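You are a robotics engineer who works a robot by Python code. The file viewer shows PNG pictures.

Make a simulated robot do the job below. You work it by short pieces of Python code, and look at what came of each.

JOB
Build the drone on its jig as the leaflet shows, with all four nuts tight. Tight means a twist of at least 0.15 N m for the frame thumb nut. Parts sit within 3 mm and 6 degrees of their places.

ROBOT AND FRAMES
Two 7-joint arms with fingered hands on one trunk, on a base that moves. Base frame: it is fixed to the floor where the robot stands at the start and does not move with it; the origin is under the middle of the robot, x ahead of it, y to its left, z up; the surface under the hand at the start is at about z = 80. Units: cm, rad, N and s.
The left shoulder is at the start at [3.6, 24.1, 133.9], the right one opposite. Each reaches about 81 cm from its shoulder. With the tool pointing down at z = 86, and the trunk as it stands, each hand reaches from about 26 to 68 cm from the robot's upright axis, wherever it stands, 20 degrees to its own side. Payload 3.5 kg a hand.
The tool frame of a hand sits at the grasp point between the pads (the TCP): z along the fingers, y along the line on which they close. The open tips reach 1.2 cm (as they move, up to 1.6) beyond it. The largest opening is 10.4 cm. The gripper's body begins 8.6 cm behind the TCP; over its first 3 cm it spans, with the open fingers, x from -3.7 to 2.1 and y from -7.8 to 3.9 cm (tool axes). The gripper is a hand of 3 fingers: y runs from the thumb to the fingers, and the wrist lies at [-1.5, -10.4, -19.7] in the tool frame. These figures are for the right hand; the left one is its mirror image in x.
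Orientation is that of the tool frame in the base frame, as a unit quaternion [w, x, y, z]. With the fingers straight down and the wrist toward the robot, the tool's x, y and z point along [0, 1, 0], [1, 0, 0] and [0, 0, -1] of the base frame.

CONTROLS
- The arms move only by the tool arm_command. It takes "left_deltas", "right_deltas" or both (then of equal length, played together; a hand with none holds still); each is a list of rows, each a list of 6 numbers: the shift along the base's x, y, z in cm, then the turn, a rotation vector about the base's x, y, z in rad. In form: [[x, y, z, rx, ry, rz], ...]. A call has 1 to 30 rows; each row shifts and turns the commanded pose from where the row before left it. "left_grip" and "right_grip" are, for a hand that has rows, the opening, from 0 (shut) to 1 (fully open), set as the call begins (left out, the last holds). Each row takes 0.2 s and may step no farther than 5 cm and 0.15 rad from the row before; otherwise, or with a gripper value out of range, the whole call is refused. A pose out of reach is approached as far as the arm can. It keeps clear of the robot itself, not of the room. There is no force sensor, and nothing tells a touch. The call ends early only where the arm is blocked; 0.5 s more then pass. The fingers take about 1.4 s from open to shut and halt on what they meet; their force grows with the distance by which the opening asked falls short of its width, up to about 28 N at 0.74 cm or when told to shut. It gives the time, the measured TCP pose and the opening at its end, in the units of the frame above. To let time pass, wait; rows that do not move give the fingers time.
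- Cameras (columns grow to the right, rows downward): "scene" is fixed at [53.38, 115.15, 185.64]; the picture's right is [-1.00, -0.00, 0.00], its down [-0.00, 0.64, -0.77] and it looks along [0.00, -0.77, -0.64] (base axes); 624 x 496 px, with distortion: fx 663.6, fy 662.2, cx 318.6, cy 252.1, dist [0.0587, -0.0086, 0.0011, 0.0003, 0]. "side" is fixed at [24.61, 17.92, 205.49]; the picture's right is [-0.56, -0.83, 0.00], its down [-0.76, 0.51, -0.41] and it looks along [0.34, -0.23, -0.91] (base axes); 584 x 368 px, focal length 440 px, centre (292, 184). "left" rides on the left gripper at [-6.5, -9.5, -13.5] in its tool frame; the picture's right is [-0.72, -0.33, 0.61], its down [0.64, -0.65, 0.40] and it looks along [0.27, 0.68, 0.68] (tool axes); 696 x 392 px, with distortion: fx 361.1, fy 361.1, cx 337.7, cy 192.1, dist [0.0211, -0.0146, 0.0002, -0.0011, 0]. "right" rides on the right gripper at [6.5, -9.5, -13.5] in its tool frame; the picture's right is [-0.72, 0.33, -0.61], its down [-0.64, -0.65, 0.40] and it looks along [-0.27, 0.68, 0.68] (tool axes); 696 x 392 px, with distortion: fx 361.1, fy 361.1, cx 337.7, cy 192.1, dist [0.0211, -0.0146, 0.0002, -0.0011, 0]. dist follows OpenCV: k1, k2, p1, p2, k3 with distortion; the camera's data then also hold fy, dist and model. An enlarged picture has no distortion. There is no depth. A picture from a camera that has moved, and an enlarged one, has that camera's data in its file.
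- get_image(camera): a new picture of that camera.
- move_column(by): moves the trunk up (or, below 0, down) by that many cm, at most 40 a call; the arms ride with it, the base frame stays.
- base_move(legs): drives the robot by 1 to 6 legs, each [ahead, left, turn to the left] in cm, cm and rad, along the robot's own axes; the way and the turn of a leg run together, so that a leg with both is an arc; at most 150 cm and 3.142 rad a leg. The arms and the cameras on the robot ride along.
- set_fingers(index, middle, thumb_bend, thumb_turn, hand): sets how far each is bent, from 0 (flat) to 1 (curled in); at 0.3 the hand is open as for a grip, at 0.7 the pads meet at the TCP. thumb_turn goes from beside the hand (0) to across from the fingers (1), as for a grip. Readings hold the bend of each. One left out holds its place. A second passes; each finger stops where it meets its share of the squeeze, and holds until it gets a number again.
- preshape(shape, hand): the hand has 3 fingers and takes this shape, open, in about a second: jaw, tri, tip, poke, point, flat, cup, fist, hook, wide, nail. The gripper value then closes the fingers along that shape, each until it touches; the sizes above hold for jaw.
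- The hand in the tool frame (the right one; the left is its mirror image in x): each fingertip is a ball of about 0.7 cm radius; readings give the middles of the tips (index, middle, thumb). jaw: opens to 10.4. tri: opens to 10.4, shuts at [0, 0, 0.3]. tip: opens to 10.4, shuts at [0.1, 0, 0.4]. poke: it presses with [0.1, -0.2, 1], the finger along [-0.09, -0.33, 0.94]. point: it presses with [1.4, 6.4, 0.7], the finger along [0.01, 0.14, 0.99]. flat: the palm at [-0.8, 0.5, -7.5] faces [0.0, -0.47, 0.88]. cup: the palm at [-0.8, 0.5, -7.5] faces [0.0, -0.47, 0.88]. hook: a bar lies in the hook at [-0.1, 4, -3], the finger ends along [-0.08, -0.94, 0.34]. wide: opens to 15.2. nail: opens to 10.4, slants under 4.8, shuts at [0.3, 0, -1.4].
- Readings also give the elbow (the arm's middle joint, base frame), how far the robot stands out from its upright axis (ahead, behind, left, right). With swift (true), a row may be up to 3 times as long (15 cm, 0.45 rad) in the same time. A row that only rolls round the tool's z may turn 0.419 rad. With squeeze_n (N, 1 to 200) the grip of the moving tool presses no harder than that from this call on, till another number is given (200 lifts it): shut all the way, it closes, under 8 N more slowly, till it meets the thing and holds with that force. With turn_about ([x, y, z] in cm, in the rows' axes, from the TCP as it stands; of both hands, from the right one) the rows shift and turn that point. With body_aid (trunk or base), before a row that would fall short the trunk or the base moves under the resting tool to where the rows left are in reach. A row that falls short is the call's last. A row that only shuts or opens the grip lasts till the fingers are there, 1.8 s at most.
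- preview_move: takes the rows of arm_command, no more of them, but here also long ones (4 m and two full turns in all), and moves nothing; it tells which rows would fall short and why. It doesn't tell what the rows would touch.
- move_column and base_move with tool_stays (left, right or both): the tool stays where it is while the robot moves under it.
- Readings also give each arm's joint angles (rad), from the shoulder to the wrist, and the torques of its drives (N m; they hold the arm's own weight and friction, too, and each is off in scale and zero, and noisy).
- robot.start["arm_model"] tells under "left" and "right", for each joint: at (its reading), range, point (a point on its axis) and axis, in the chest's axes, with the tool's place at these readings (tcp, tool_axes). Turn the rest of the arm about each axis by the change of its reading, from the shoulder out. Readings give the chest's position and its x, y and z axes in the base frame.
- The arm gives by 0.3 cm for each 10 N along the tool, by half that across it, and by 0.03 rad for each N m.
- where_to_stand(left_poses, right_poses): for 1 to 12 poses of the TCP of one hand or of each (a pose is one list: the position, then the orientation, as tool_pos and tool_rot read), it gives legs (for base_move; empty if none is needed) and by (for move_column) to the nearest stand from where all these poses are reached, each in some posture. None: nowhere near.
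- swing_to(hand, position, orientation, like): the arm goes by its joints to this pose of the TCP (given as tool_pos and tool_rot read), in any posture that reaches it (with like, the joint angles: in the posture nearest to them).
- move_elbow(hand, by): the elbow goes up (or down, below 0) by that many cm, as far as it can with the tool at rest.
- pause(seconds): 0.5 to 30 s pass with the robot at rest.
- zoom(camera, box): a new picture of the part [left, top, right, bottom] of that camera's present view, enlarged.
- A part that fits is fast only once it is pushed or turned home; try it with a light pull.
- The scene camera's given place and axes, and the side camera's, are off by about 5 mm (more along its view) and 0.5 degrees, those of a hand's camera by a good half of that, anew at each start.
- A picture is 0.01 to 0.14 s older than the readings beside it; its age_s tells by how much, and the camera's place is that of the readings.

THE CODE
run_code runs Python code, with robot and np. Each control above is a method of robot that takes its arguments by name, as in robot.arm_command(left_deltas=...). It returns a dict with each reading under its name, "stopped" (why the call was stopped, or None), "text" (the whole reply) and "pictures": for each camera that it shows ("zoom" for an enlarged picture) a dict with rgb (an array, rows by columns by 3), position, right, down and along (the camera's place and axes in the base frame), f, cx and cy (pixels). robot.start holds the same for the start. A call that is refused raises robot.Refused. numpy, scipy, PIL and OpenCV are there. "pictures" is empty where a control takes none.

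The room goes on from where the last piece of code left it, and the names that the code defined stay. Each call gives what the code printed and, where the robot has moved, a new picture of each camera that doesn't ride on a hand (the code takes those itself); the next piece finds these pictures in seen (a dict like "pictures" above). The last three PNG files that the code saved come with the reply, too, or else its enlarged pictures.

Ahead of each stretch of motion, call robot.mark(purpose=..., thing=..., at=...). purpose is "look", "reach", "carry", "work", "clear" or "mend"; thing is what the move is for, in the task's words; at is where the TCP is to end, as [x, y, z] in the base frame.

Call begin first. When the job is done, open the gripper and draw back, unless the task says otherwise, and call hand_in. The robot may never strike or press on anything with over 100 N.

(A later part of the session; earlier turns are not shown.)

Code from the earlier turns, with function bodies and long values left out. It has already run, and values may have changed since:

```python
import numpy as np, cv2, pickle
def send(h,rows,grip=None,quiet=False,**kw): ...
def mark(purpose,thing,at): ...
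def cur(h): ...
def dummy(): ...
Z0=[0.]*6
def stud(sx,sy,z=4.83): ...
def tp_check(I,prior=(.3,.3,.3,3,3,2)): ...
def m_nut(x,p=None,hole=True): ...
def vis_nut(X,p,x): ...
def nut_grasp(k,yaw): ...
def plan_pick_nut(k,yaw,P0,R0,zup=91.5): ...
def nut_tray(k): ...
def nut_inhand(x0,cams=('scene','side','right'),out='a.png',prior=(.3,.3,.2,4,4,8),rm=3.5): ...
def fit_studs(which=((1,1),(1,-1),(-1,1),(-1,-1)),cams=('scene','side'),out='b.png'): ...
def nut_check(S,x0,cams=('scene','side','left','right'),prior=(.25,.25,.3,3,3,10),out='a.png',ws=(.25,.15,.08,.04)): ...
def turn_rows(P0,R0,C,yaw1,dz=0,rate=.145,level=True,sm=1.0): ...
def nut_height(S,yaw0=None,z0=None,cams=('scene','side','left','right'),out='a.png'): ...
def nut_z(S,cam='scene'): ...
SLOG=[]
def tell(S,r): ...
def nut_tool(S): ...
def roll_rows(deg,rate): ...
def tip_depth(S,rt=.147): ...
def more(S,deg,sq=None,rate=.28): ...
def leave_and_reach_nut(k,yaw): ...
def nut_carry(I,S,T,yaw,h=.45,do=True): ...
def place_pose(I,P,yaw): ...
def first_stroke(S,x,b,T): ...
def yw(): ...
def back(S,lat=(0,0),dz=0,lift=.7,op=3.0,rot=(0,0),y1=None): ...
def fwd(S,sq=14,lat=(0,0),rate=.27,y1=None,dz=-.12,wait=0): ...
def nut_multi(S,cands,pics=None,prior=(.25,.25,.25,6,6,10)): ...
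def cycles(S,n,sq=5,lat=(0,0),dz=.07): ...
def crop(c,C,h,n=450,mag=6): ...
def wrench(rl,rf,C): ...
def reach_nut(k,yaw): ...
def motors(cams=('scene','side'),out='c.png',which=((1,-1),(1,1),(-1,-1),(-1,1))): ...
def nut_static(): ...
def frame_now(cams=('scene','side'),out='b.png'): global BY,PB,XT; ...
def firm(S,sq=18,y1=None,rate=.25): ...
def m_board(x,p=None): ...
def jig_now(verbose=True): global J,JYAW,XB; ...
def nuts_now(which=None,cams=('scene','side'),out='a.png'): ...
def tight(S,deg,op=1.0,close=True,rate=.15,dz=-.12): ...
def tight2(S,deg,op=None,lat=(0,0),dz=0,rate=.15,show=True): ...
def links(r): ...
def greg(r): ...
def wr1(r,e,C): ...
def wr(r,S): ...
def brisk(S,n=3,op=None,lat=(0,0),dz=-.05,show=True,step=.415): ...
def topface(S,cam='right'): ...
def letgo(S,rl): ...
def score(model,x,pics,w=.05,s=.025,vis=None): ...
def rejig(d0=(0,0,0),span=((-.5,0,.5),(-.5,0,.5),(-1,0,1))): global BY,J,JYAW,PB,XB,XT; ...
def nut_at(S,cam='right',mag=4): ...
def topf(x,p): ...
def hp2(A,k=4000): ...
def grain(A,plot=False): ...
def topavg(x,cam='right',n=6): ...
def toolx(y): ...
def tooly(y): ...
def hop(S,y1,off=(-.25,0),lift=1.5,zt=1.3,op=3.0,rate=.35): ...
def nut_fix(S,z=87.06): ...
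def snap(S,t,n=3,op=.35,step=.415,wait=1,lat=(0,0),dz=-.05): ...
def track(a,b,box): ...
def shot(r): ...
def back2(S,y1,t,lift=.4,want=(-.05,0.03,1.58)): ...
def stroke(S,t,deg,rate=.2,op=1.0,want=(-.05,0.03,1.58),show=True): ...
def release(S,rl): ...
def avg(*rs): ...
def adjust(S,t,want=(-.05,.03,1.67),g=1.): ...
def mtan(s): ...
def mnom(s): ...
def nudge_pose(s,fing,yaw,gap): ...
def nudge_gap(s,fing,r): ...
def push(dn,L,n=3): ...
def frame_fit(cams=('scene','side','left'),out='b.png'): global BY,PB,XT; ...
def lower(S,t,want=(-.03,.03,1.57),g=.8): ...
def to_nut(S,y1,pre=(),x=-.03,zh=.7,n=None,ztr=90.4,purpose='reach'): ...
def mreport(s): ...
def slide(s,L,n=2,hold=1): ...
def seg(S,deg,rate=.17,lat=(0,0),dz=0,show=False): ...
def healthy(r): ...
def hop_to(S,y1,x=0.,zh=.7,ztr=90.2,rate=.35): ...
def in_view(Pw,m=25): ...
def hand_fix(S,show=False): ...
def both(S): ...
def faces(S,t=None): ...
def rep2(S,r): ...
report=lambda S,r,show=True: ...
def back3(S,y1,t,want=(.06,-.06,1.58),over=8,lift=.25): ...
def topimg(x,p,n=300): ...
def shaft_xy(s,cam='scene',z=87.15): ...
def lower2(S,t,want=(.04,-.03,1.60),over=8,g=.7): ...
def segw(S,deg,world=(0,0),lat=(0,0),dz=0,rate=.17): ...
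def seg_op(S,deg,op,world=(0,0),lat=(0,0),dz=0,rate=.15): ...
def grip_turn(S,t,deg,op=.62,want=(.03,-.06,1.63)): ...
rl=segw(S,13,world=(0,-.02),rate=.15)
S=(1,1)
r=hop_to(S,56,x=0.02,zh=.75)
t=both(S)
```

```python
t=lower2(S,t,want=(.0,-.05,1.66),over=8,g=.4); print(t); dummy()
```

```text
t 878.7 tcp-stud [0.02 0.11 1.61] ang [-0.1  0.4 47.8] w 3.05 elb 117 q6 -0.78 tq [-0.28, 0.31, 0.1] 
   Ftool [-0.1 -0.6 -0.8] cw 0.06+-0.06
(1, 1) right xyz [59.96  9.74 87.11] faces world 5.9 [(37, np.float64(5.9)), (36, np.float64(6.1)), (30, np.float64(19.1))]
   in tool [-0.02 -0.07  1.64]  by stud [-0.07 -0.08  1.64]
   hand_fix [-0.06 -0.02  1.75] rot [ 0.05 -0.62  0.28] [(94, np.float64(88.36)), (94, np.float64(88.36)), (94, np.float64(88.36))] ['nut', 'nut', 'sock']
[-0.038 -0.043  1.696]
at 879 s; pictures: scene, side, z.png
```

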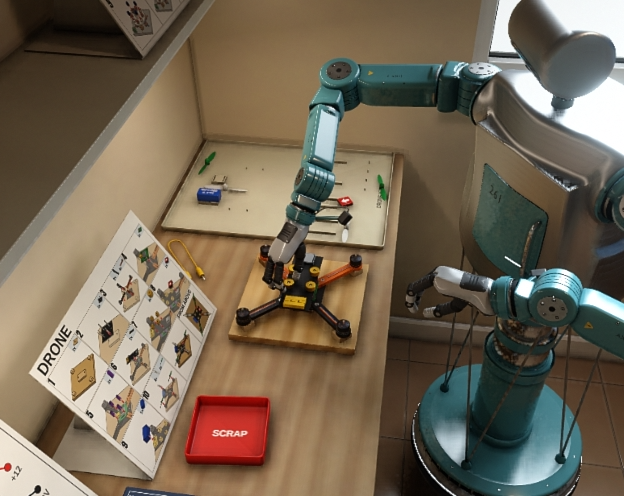

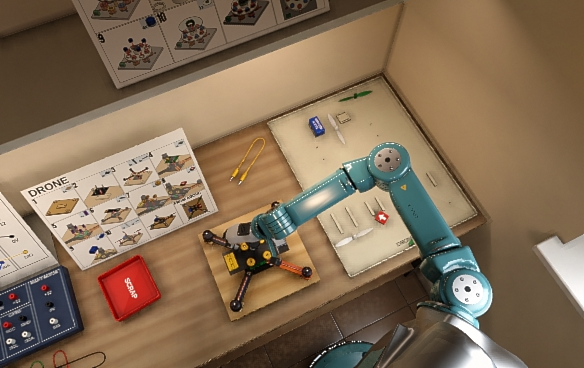

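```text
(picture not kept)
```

```python
mark('work','frame thumb nut',list(cur('right')[0]))
rl=stroke(S,np.array([-.038,-.04,1.66]),22,rate=.15,op=.62,want=(.0,-.05,1.64))
```

```text
t 881.0 tcp-stud [-0.2   0.18  1.47] ang [ 0.1  0.6 26. ] w 1.32 elb 116 q6 -1.09 tq [-1.3, -0.1, 0.15] 
   tips [[0.8, 1.3, 0.41], [-1.11, 1.21, 0.2], [-0.34, -1.48, 0.18]]
   Ftool [-1.5  4.  -1.2] cw 0.13+-0.06
   hand_fix [-0.19  0.11  1.63] rot [-0.24 -0.11 -0.08] [(106, np.float64(88.33)), (108, np.float64(88.33)), (108, np.float64(88.33))] ['nut', 'nut', 'nut', 'sock']
   faces 25.1 [(24, np.float64(25.1)), (23, np.float64(25.7)), (24, np.float64(25.6)), (23, np.float64(25.0))]
at 881 s; pictures: scene, side, a.png
```

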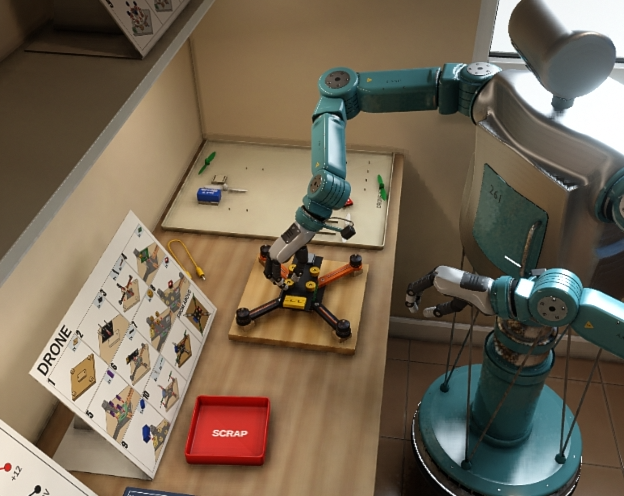

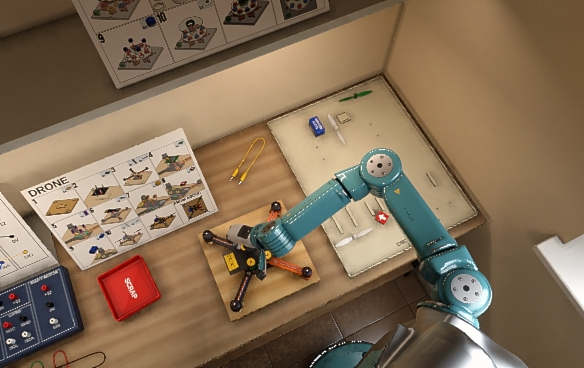

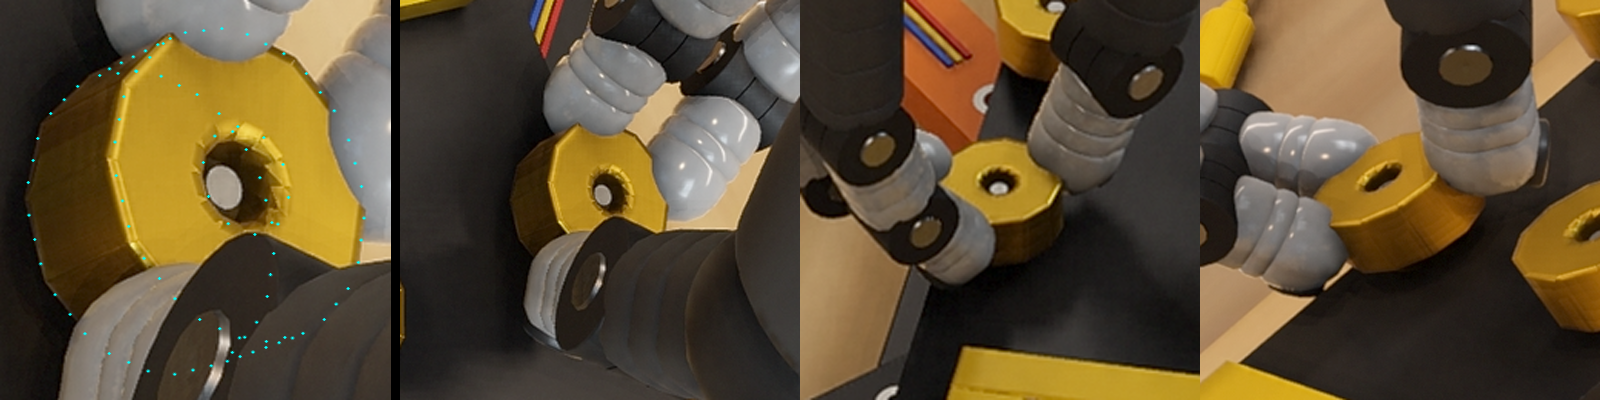

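```python
rl=segw(S,14,lat=(-.08,0),rate=.15)
```

```text
t 881.9 tcp-stud [-0.12  0.04  1.49] ang [ 0.3  0.1 12.3] w 1.34 elb 116 q6 -1.28 tq [-1.15, -0.68, 0.11] 
   tips [[0.8, 1.3, 0.41], [-1.11, 1.21, 0.2], [-0.09, -1.48, 0.16]]
   Ftool [-2.5  2.1 -2.5] cw 0.15+-0.06
   hand_fix [-0.12  0.1   1.64] rot [-0.07 -0.1   0.07] [(104, np.float64(88.34)), (101, np.float64(88.34)), (101, np.float64(88.34))] ['nut', 'nut', 'nut', 'sock']
   faces 7.9 [(20, np.float64(7.9)), (19, np.float64(8.1)), (20, np.float64(8.4)), (19, np.float64(14.7))]
at 882 s; pictures: scene, side, a.png
```

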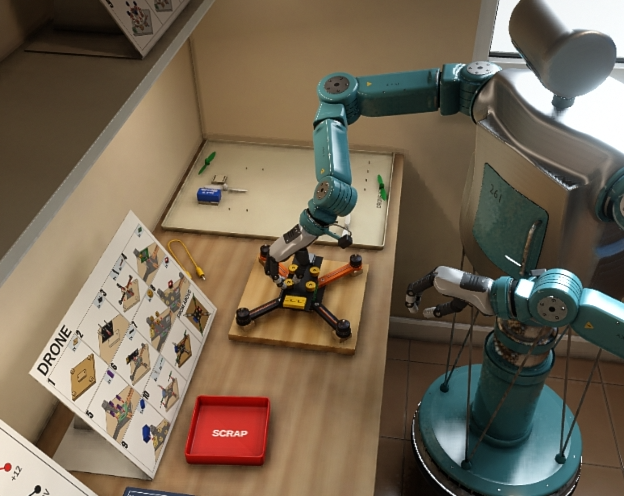

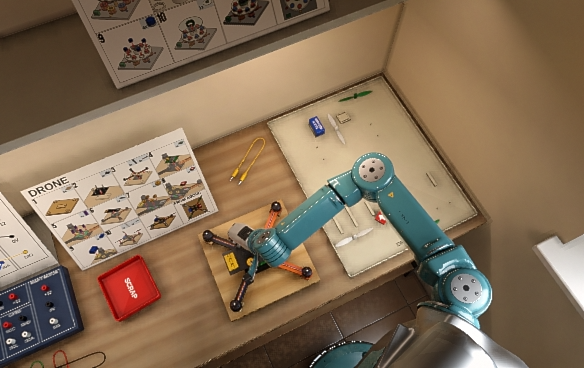

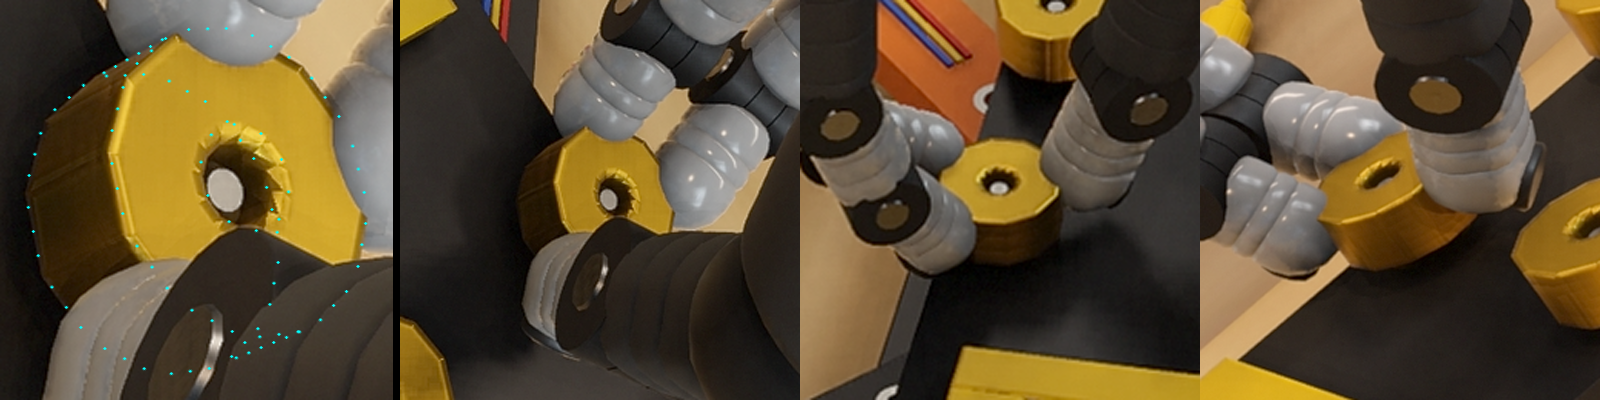

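```python
rl=segw(S,12,lat=(-.03,0),rate=.15)
```

```text
t 883.0 tcp-stud [-0.09 -0.16  1.41] ang [0.1 0.2 0.1] w 1.33 elb 115 q6 -1.44 tq [-1.31, -0.34, 0.24] 
   tips [[0.8, 1.3, 0.41], [-1.09, 1.12, 0.18], [0.03, -1.37, 0.26]]
   Ftool [-0.   2.7 -2.6] cw 0.16+-0.06
   hand_fix [-0.1   0.13  1.71] rot [-0.23 -0.56  0.07] [(93, np.float64(88.19)), (93, np.float64(88.2)), (93, np.float64(88.19))] ['nut', 'nut', 'nut', 'sock']
   faces 26.6 [(21, np.float64(26.6)), (19, np.float64(4.3)), (22, np.float64(26.6)), (22, np.float64(26.6))]
at 883 s; pictures: scene, side, a.png
```

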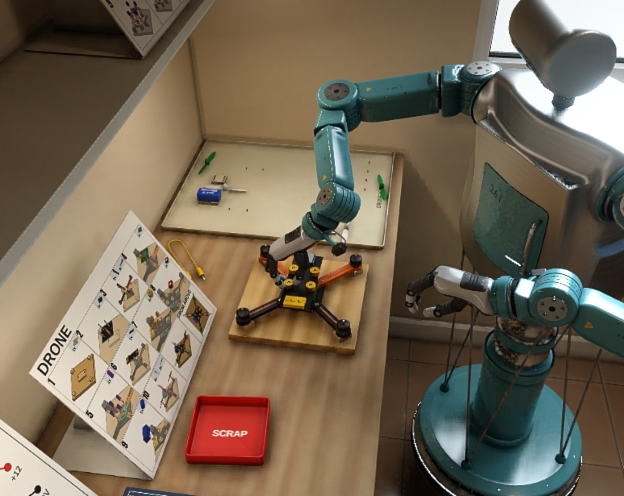

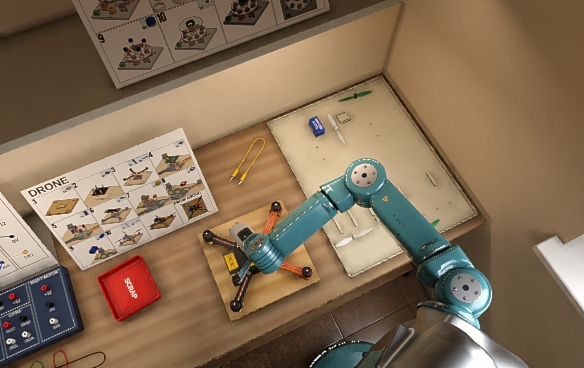

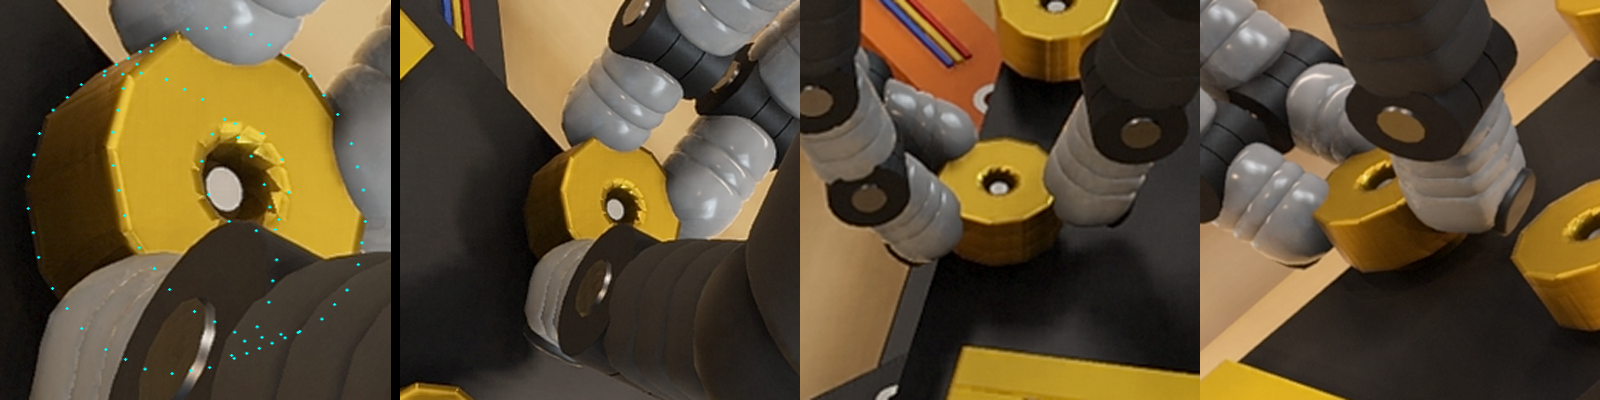

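```python
rl=segw(S,11,lat=(-.05,0),rate=.15)
```

```text
t 883.9 tcp-stud [-0.09 -0.01  1.54] ang [  0.3   0.1 -10.5] w 1.27 elb 115 q6 -1.55 tq [-1.25, -0.75, 0.18] 
   tips [[0.8, 1.3, 0.41], [-1.09, 1.12, 0.18], [0.06, -1.51, 0.22]]
   Ftool [-1.   3.2 -2.6] cw 0.14+-0.06
   hand_fix [-0.01  0.06  1.65] rot [ 0.04 -0.09  0.02] [(91, np.float64(88.39)), (92, np.float64(88.38)), (92, np.float64(88.39))] ['nut', 'nut', 'nut', 'sock']
   faces 10.7 [(21, np.float64(10.7)), (20, np.float64(11.0)), (20, np.float64(11.4)), (20, np.float64(11.2))]
at 884 s; pictures: scene, side, a.png
```

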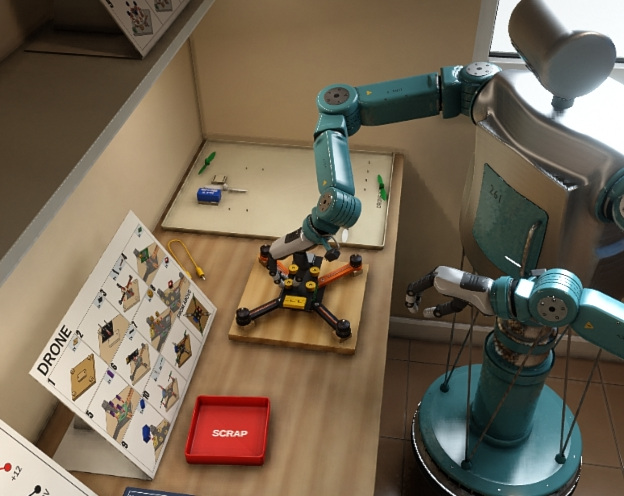

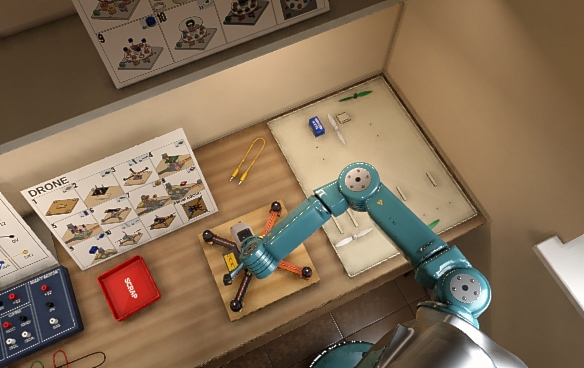

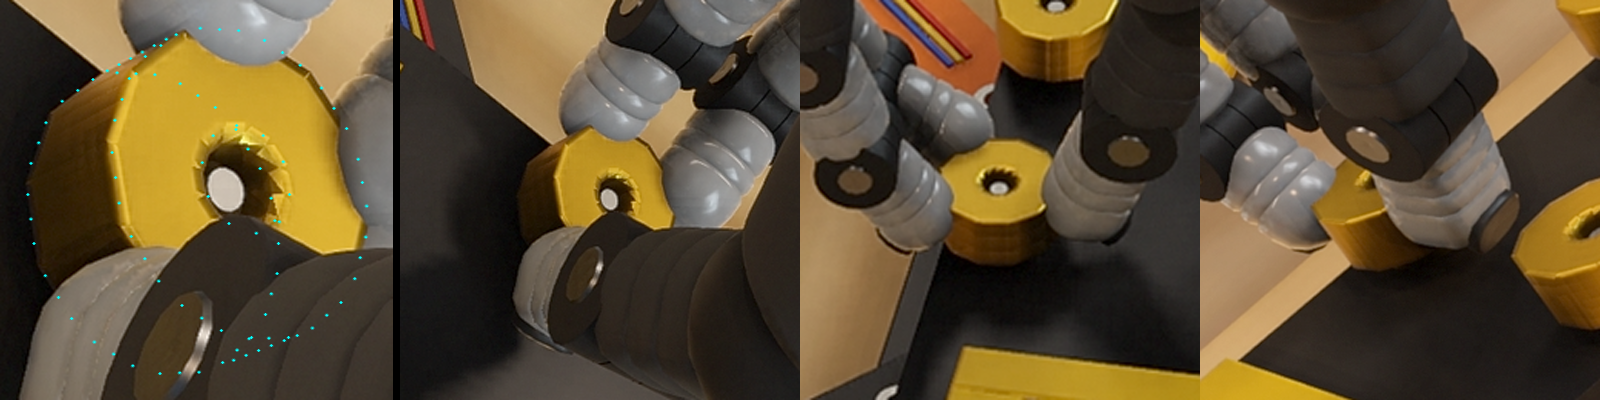

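```python
rl=segw(S,11,lat=(-.03,-.05),rate=.15)
```

```text
t 884.7 tcp-stud [-0.12 -0.05  1.43] ang [  0.3   0.1 -21.7] w 1.23 elb 114 q6 -1.67 tq [-1.46, -0.56, 0.33] 
   tips [[1.03, 1.16, 0.41], [-1.05, 0.96, 0.16], [0.03, -1.47, 0.22]]
   Ftool [ 1.4  4.5 -0.7] cw 0.21+-0.06
   hand_fix [0.05 0.07 1.62] rot [-0.36  0.03 -0.36] [(144, np.float64(88.3)), (143, np.float64(88.31)), (128, np.float64(88.35))] ['nut', 'nut', 'nut', 'sock', 'sock']
   faces 9.2 [(26, np.float64(8.9)), (27, np.float64(9.2)), (25, np.float64(9.0)), (25, np.float64(8.9))]
at 885 s; pictures: scene, side, a.png
```

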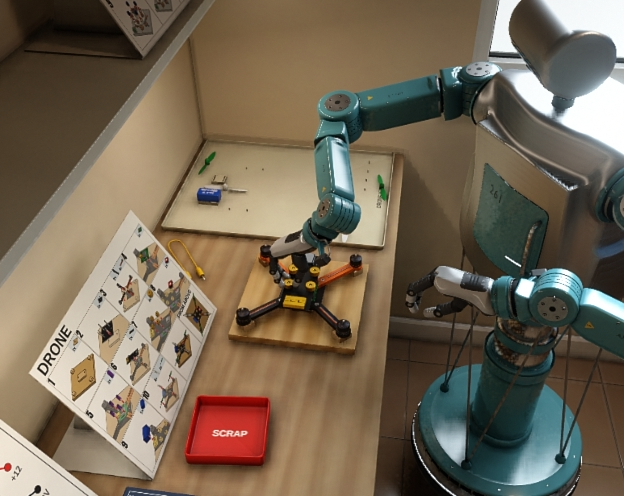

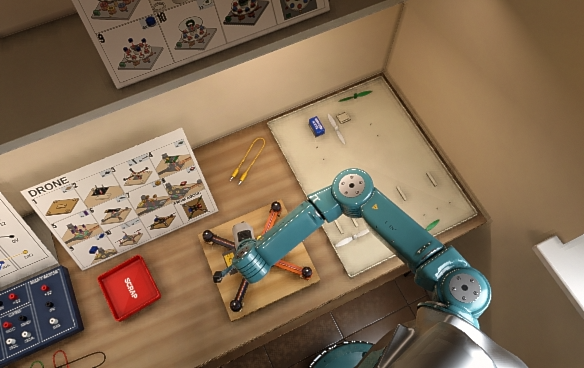

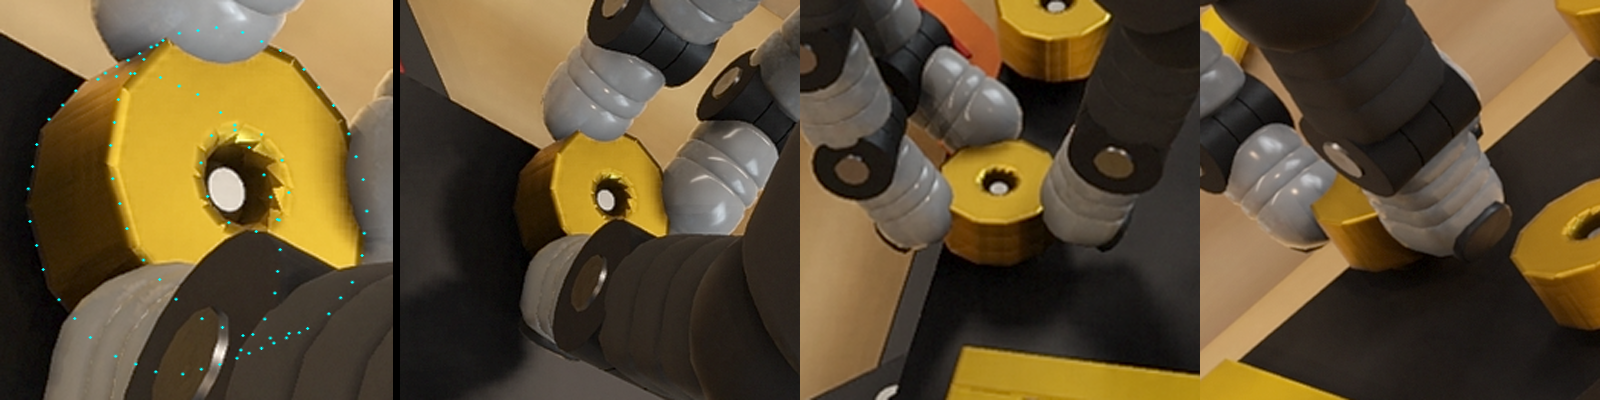

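```python
rl=segw(S,8,lat=(0,-.05),rate=.12)
```

```text
t 885.8 tcp-stud [ 0.41 -0.2   1.67] ang [  0.3  -0.4 -30.4] w 0.86 elb 114 q6 -1.75 tq [0.66, -0.26, -0.06] 
   tips [[0.62, 0.76, 0.34], [-1.14, 0.6, 0.12], [1.14, 0.37, -0.27]]
   Ftool [-2.8 -5.  -0.5] cw 0.06+-0.06
   hand_fix [-0.28 -0.55  1.88] rot [-0.06  0.16  0.88] [(130, np.float64(88.25)), (132, np.float64(88.28)), (94, np.float64(88.69))] ['nut', 'nut', 'sock', 'sock']
   faces 5.1 [(26, np.float64(5.0)), (27, np.float64(5.1)), (25, np.float64(5.1)), (26, np.float64(4.7))]
at 886 s; pictures: scene, side, a.png
```

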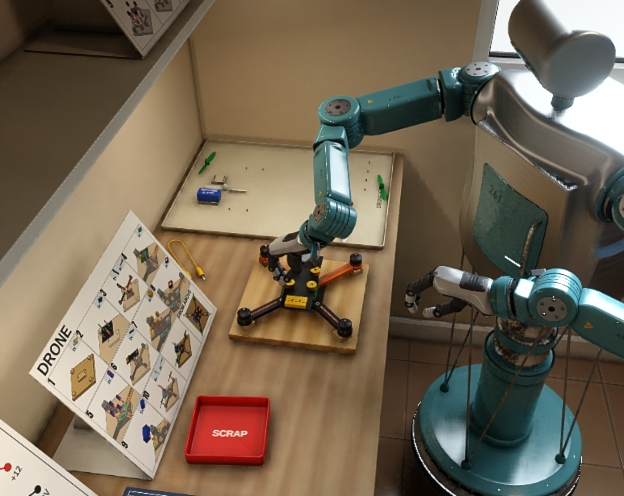

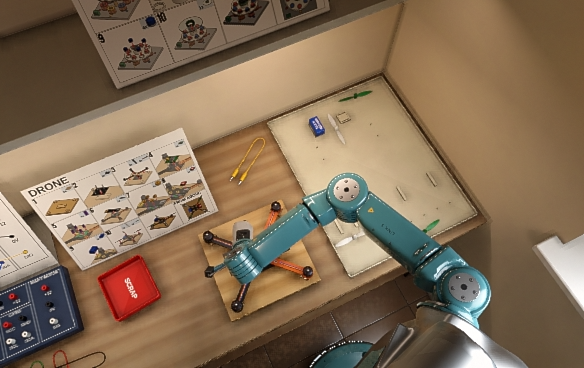

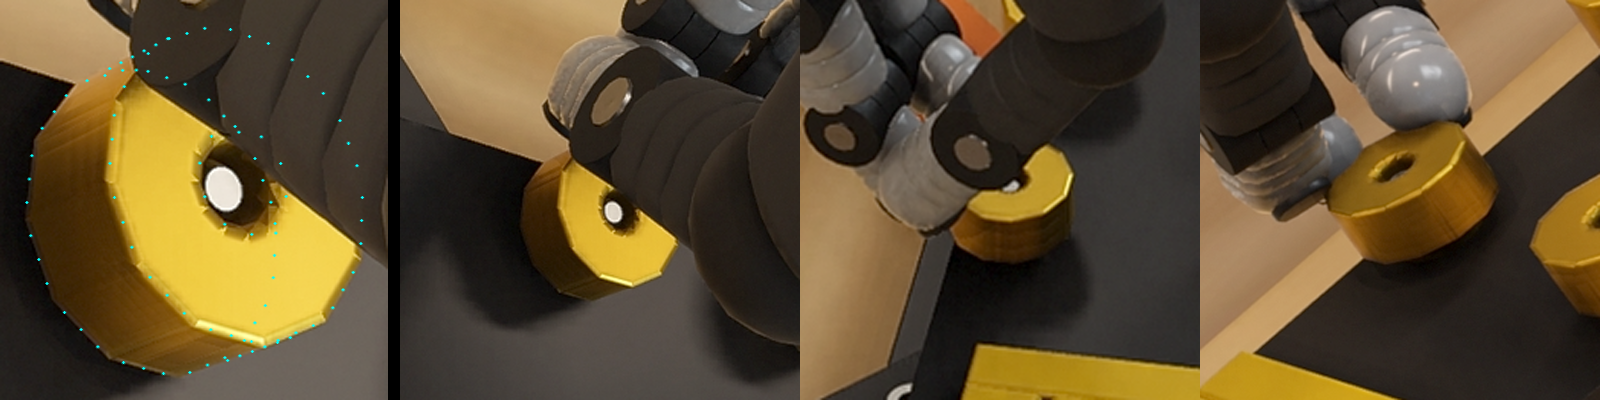

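```python
P,R=cur('right'); l=R@np.r_[.1,.3,0]
mark('mend','frame thumb nut',list(P+[l[0],l[1],1.6]))
r=send('right',[[float(l[0]),float(l[1]),.3,0,0,0],[0,0,1.3,0,0,0]],quiet=True); tell(S,r)
pics=rejig(span=((-.3,0),(-.2,.1),(-.5,.5))); frame_fit(('scene','side'),out='b.png'); M=motors()
```

```text
t 886.9 tcp-stud [ 0.22 -0.31  3.13] ang [  0.1  -0.  -30.2] w 0.42 elb 115 q6 -1.77 tq [-0.46, -0.27, 0.03] 
[(165, array([57.14,  7.63, -9.42])), (164, array([57.14,  7.63, -9.43])), (164, array([57.14,  7.63, -9.43]))]
jig moved in all [-0.44 -0.46] -1.02
[(78, array([57.12,  7.67, -9.42])), (77, array([57.12,  7.67, -9.42])), (76, array([57.11,  7.68, -9.27]))]
plate vs jig [-0.06  0.04  0.02  0.    0.   -0.04]
(1, -1) [65.94 -4.5  84.37] vs jig: ccw 0.06 radial -0.03 | vs plate: ccw 0.09 radial 0.03 77
(1, 1) [69.27 16.46 84.35] vs jig: ccw 0.13 radial -0.03 | vs plate: ccw 0.08 radial -0.00 93
(-1, -1) [45.01 -1.19 84.35] vs jig: ccw 0.09 radial 0.03 | vs plate: ccw 0.17 radial 0.00 92
(-1, 1) [48.18 19.68 84.34] vs jig: ccw 0.30 radial 0.03 | vs plate: ccw 0.29 radial -0.03 91
at 887 s; pictures: scene, side, b.png, c.png
```

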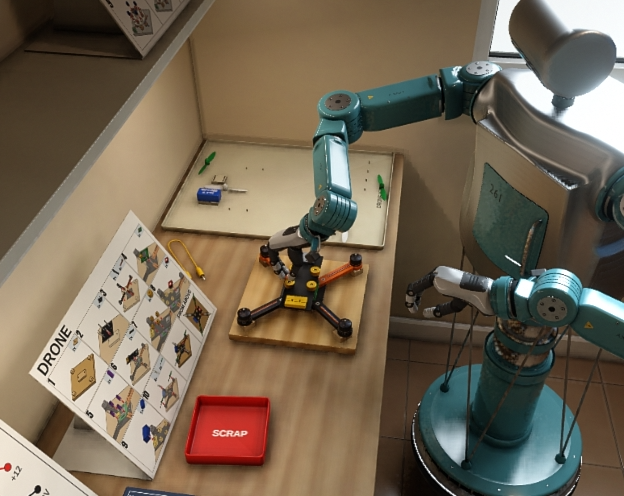

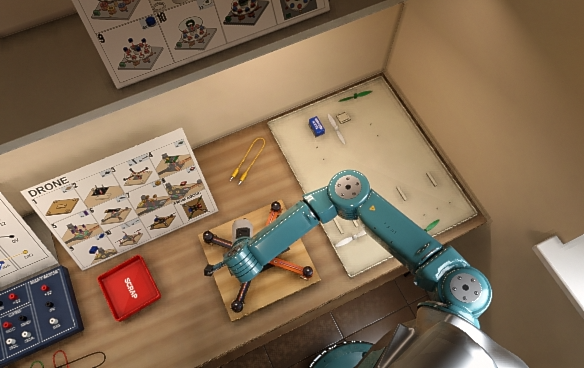

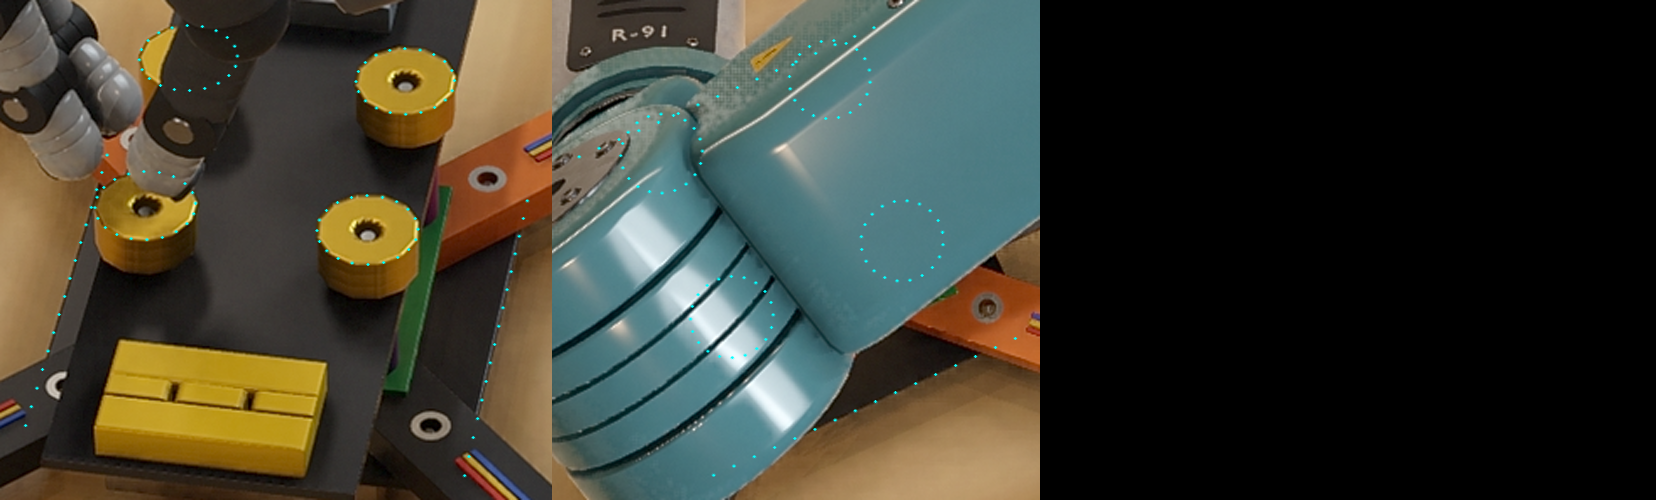

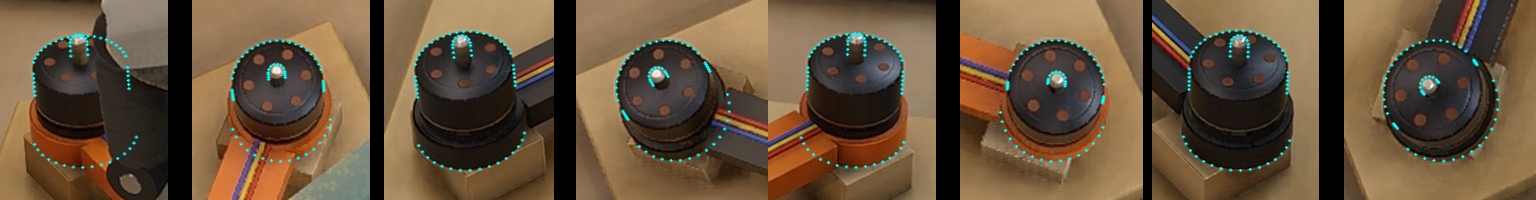

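```python
S=(1,-1); r=hop_to(S,56,x=0.0,zh=.75); t=both(S); print(t)
t=lower2(S,t,want=(-.03,-.05,1.66),over=8,g=.4); print(t); dummy()
```

```text
t 889.2 tcp-stud [-0.07 -0.    2.47] ang [-0.1  0.2 56. ] w 2.8 elb 118 q6 -0.70 tq [-0.17, 0.56, 0.08] 
(1, -1) right xyz [58.99  4.76 87.04] faces world 27.5 [(34, np.float64(27.7)), (27, np.float64(0.3)), (35, np.float64(27.5))]
   in tool [-0.05 -0.15  2.5 ]  by stud [-0.06  0.05  2.5 ]
   hand_fix [-0.07 -0.1   2.6 ] rot [-0.16 -0.22 -0.11] [(219, np.float64(88.33)), (221, np.float64(88.31)), (226, np.float64(88.36))] ['nut', 'nut', 'nut', 'nut', 'sock', 'sock']
[-0.057 -0.129  2.553]
t 890.0 tcp-stud [-0.15  0.1   1.55] ang [-0.1  0.3 47.9] w 2.8 elb 117 q6 -0.77 tq [-0.27, 0.34, 0.08] 
   Ftool [-0.2  0.2  0.3] cw 0.04+-0.06
(1, -1) right xyz [58.88  4.85 87.03] faces world 27.8 [(37, np.float64(27.8)), (27, np.float64(2.7)), (36, np.float64(28.0))]
   in tool [-0.06 -0.18  1.59]  by stud [-0.19  0.03  1.59]
   hand_fix [-0.11 -0.11  1.72] rot [-0.15 -0.19 -0.07] [(221, np.float64(88.34)), (223, np.float64(88.34)), (179, np.float64(88.26))] ['nut', 'nut', 'nut', 'nut', 'sock', 'sock']
[-0.083 -0.143  1.653]
at 890 s; pictures: scene, side, z.png
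```

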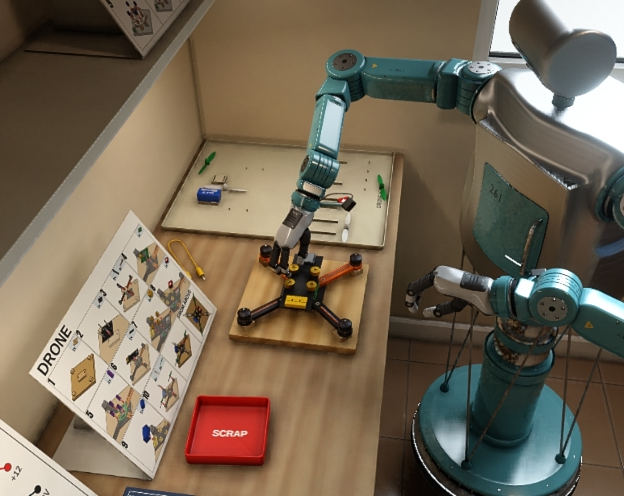

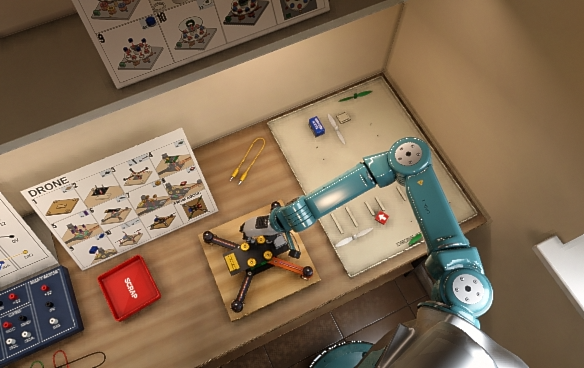

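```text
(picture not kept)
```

```python
mark('work','frame thumb nut',list(cur('right')[0]))
P,R=cur('right'); l=R@np.r_[-.06,-.07,0]
r=send('right',[[float(l[0]),float(l[1]),0.02,0,0,-float(np.radians(8))]],quiet=True)
rl=stroke(S,np.array([0,0,1.64]),22,rate=.15,op=.62,want=(.0,0,1.64))
```

```text
t 893.0 tcp-stud [-0.04  0.09  1.43] ang [ 0.2  0.2 18.2] w 1.23 elb 116 q6 -1.19 tq [-0.6, 0.25, 0.13] 
   tips [[0.67, 1.44, 0.38], [-1.06, 1.2, 0.31], [-0.4, -1.48, 0.15]]
   Ftool [ 0.7  0.8 -0.2] cw 0.04+-0.06
   hand_fix [-0.08  0.09  1.62] rot [-0.31 -0.06 -0.03] [(192, np.float64(88.3)), (191, np.float64(88.3)), (192, np.float64(88.3))] ['nut', 'nut', 'nut', 'nut', 'sock', 'sock']
   faces 27.9 [(29, np.float64(27.9)), (27, np.float64(27.6)), (26, np.float64(26.9)), (27, np.float64(27.4))]
at 893 s; pictures: scene, side, a.png
```

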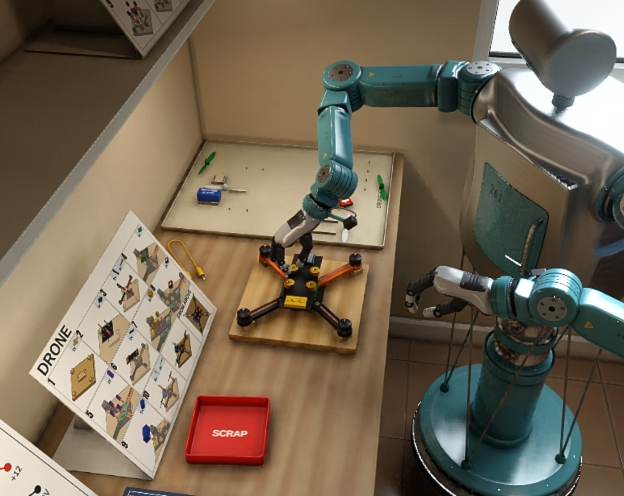

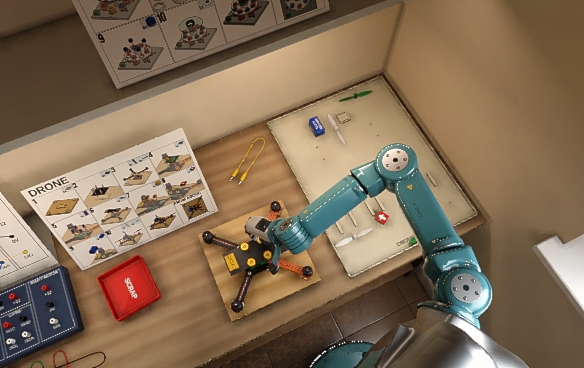

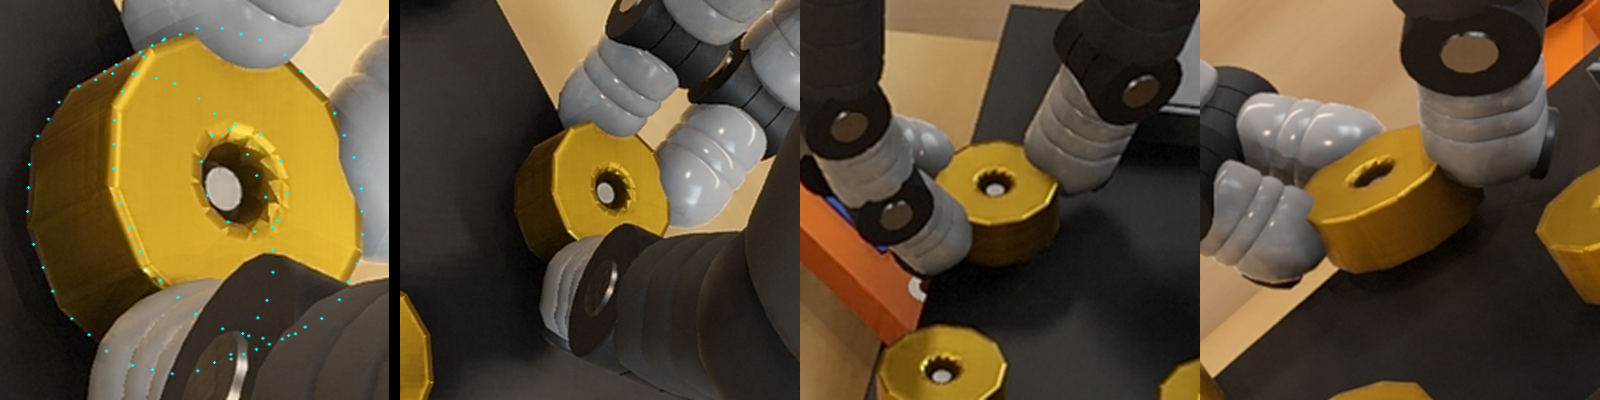

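```python
rl=segw(S,11,lat=(-.03,0),rate=.15)
```

```text
t 894.1 tcp-stud [-0.02  0.02  1.51] ang [0.1 0.2 7.5] w 1.18 elb 115 q6 -1.35 tq [-0.8, -0.36, 0.24] 
   tips [[0.67, 1.44, 0.38], [-1.08, 1.1, 0.26], [-0.4, -1.48, 0.15]]
   Ftool [-0.7  2.1 -0.1] cw 0.25+-0.06
   hand_fix [-0.05  0.08  1.62] rot [-0.23 -0.18 -0.91] [(185, np.float64(88.38)), (182, np.float64(88.38)), (185, np.float64(88.38))] ['nut', 'nut', 'nut', 'nut', 'sock', 'sock']
   faces 18.7 [(25, np.float64(19.1)), (26, np.float64(18.2)), (27, np.float64(19.4)), (28, np.float64(18.7))]
at 894 s; pictures: scene, side, a.png
```

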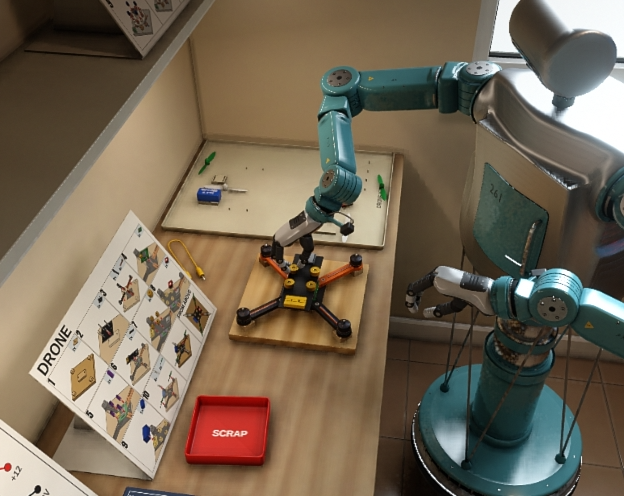

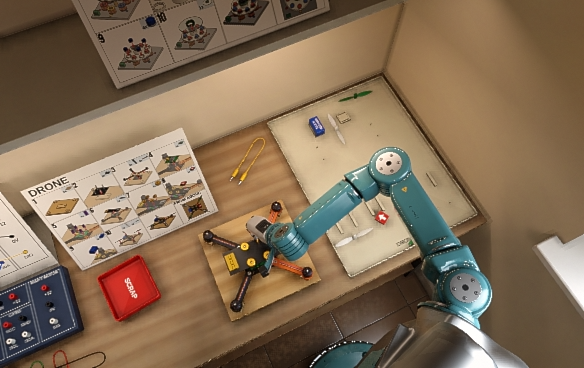

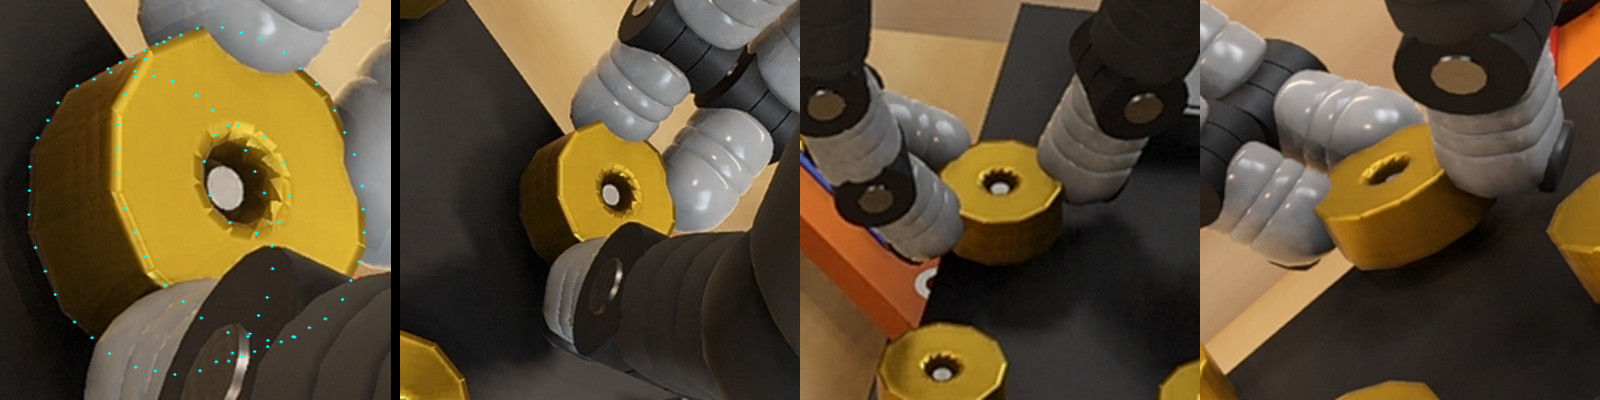

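```python
rl=segw(S,9,lat=(-.03,0),rate=.13)
```

```text
t 895.0 tcp-stud [-0.09 -0.08  1.52] ang [ 0.1  0.2 -1.7] w 1.19 elb 115 q6 -1.47 tq [-1.08, 0.03, 0.37] 
   tips [[0.53, 1.4, 0.36], [-1.08, 1.1, 0.26], [-0.3, -1.54, 0.22]]
   Ftool [ 1.9  2.8 -0.3] cw 0.27+-0.06
   hand_fix [0.02 0.04 1.63] rot [-0.25 -0.06 -0.94] [(159, np.float64(88.28)), (174, np.float64(88.38)), (172, np.float64(88.38))] ['nut', 'nut', 'nut', 'nut', 'sock', 'sock']
   faces 10.1 [(26, np.float64(9.0)), (25, np.float64(9.3)), (26, np.float64(10.1)), (21, np.float64(13.3))]
at 895 s; pictures: scene, side, a.png
```

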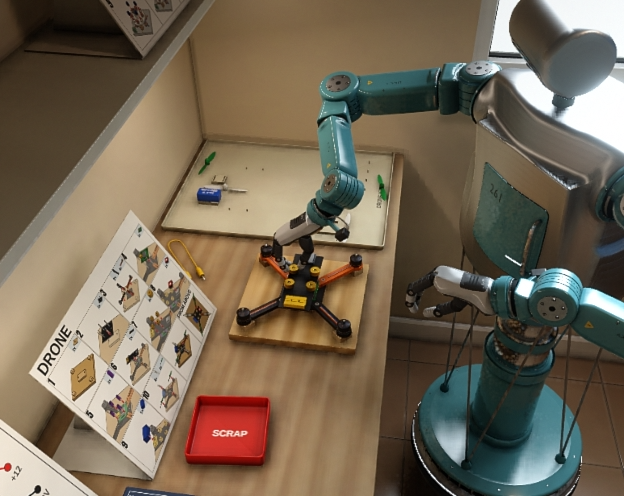

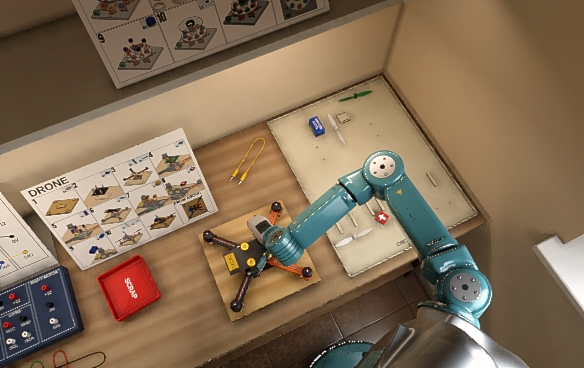

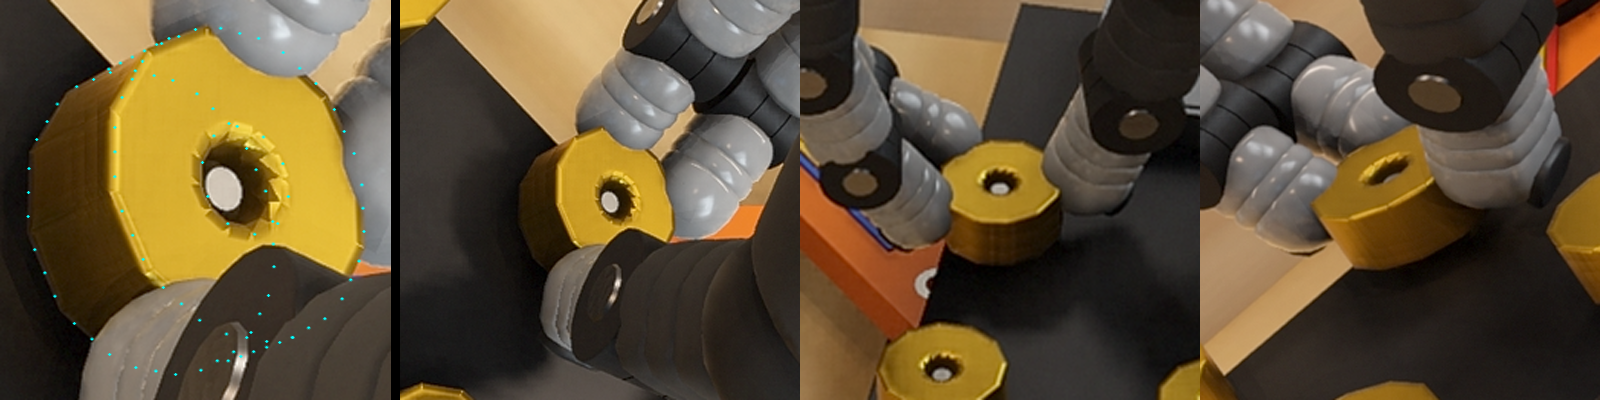

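```python
mark('clear','frame thumb nut',list(cur('right')[0]))
r=send('right',[Z0],grip=3.0/10.4,quiet=True); SLOG.append(('open',S,r)); wrench(rl,r,np.r_[stud(*S)[:2],88.3]); print(r['right_width'])
frame_fit(('scene','side'),out=None)
S=(-1,-1); r=hop_to(S,56,x=0.0,zh=.75); t=both(S); print(t); dummy()
```

```text
dtau [ 0.77  0.12  1.28 -1.28 -0.54  0.07  0.3 ] F [ 3.2  1.7 -0.2] twist cw 0.265 +- 0.073 res [-0.5 -0.3  1.3 -0.8  0.5 -0.1 -0.2]
3.09
[(91, array([57.17,  7.74, -9.97])), (91, array([ 57.17,   7.74, -10.  ])), (91, array([57.17,  7.74, -9.93]))]
plate vs jig [-0.    0.11  0.02  0.    0.   -0.62]
t 898.6 tcp-stud [0.11 0.03 2.28] ang [-0.  -0.  55.9] w 3.11 elb 117 q6 -0.79 tq [-0.28, 0.34, 0.12] 
(-1, -1) right xyz [54.42  5.69 87.17] faces world 6.9 [(36, np.float64(6.7)), (36, np.float64(6.9)), (22, np.float64(14.0))]
   in tool [-0.06 -0.09  2.32]  by stud [ 0.07 -0.09  2.32]
   hand_fix [-0.06 -0.08  2.34] rot [-0.21 -0.04 -0.35] [(176, np.float64(88.17)), (191, np.float64(88.41)), (201, np.float64(88.43))] ['nut', 'nut', 'nut', 'nut', 'sock', 'sock']
[-0.061 -0.085  2.328]
at 899 s; pictures: scene, side, z.png
```

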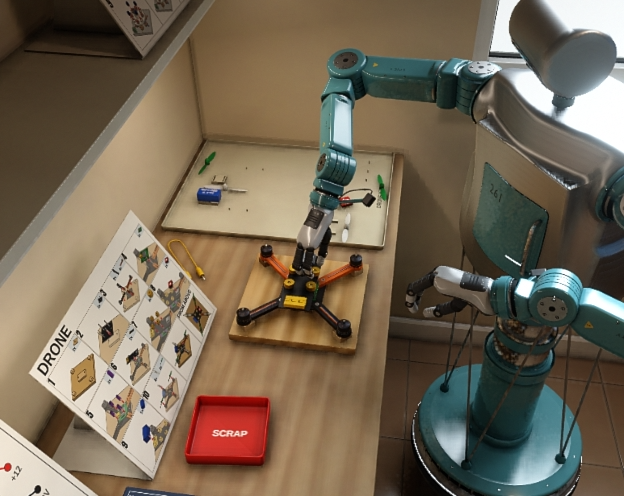

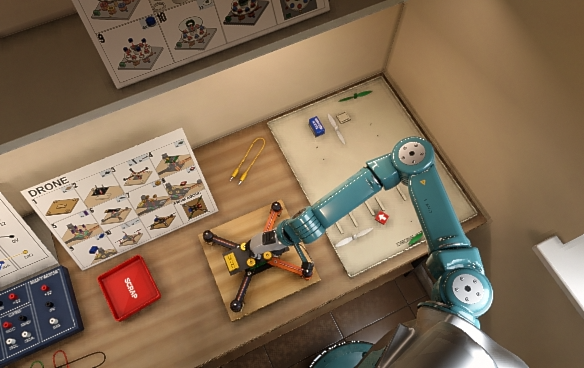

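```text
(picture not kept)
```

```python
t=lower2(S,t,want=(-.02,-.06,1.64),over=7,g=.4); print(t); dummy()
```

```text
t 899.5 tcp-stud [-0.01 -0.01  1.48] ang [ 0.   0.1 49. ] w 3.11 elb 117 q6 -0.86 tq [-0.36, 0.47, -0.03] 
   Ftool [0.  0.8 0.6] cw -0.11+-0.06
(-1, -1) right xyz [54.31  5.7  87.07] faces world 7.7 [(36, np.float64(7.7)), (36, np.float64(7.7)), (29, np.float64(12.1))]
   in tool [-0.02 -0.1   1.52]  by stud [-0.01  0.02  1.52]
   hand_fix [-0.05 -0.06  1.61] rot [-0.23 -0.03 -0.25] [(186, np.float64(88.37)), (186, np.float64(88.37)), (185, np.float64(88.36))] ['nut', 'nut', 'nut', 'nut', 'sock', 'sock']
[-0.031 -0.078  1.567]
at 900 s; pictures: scene, side, z.png
```

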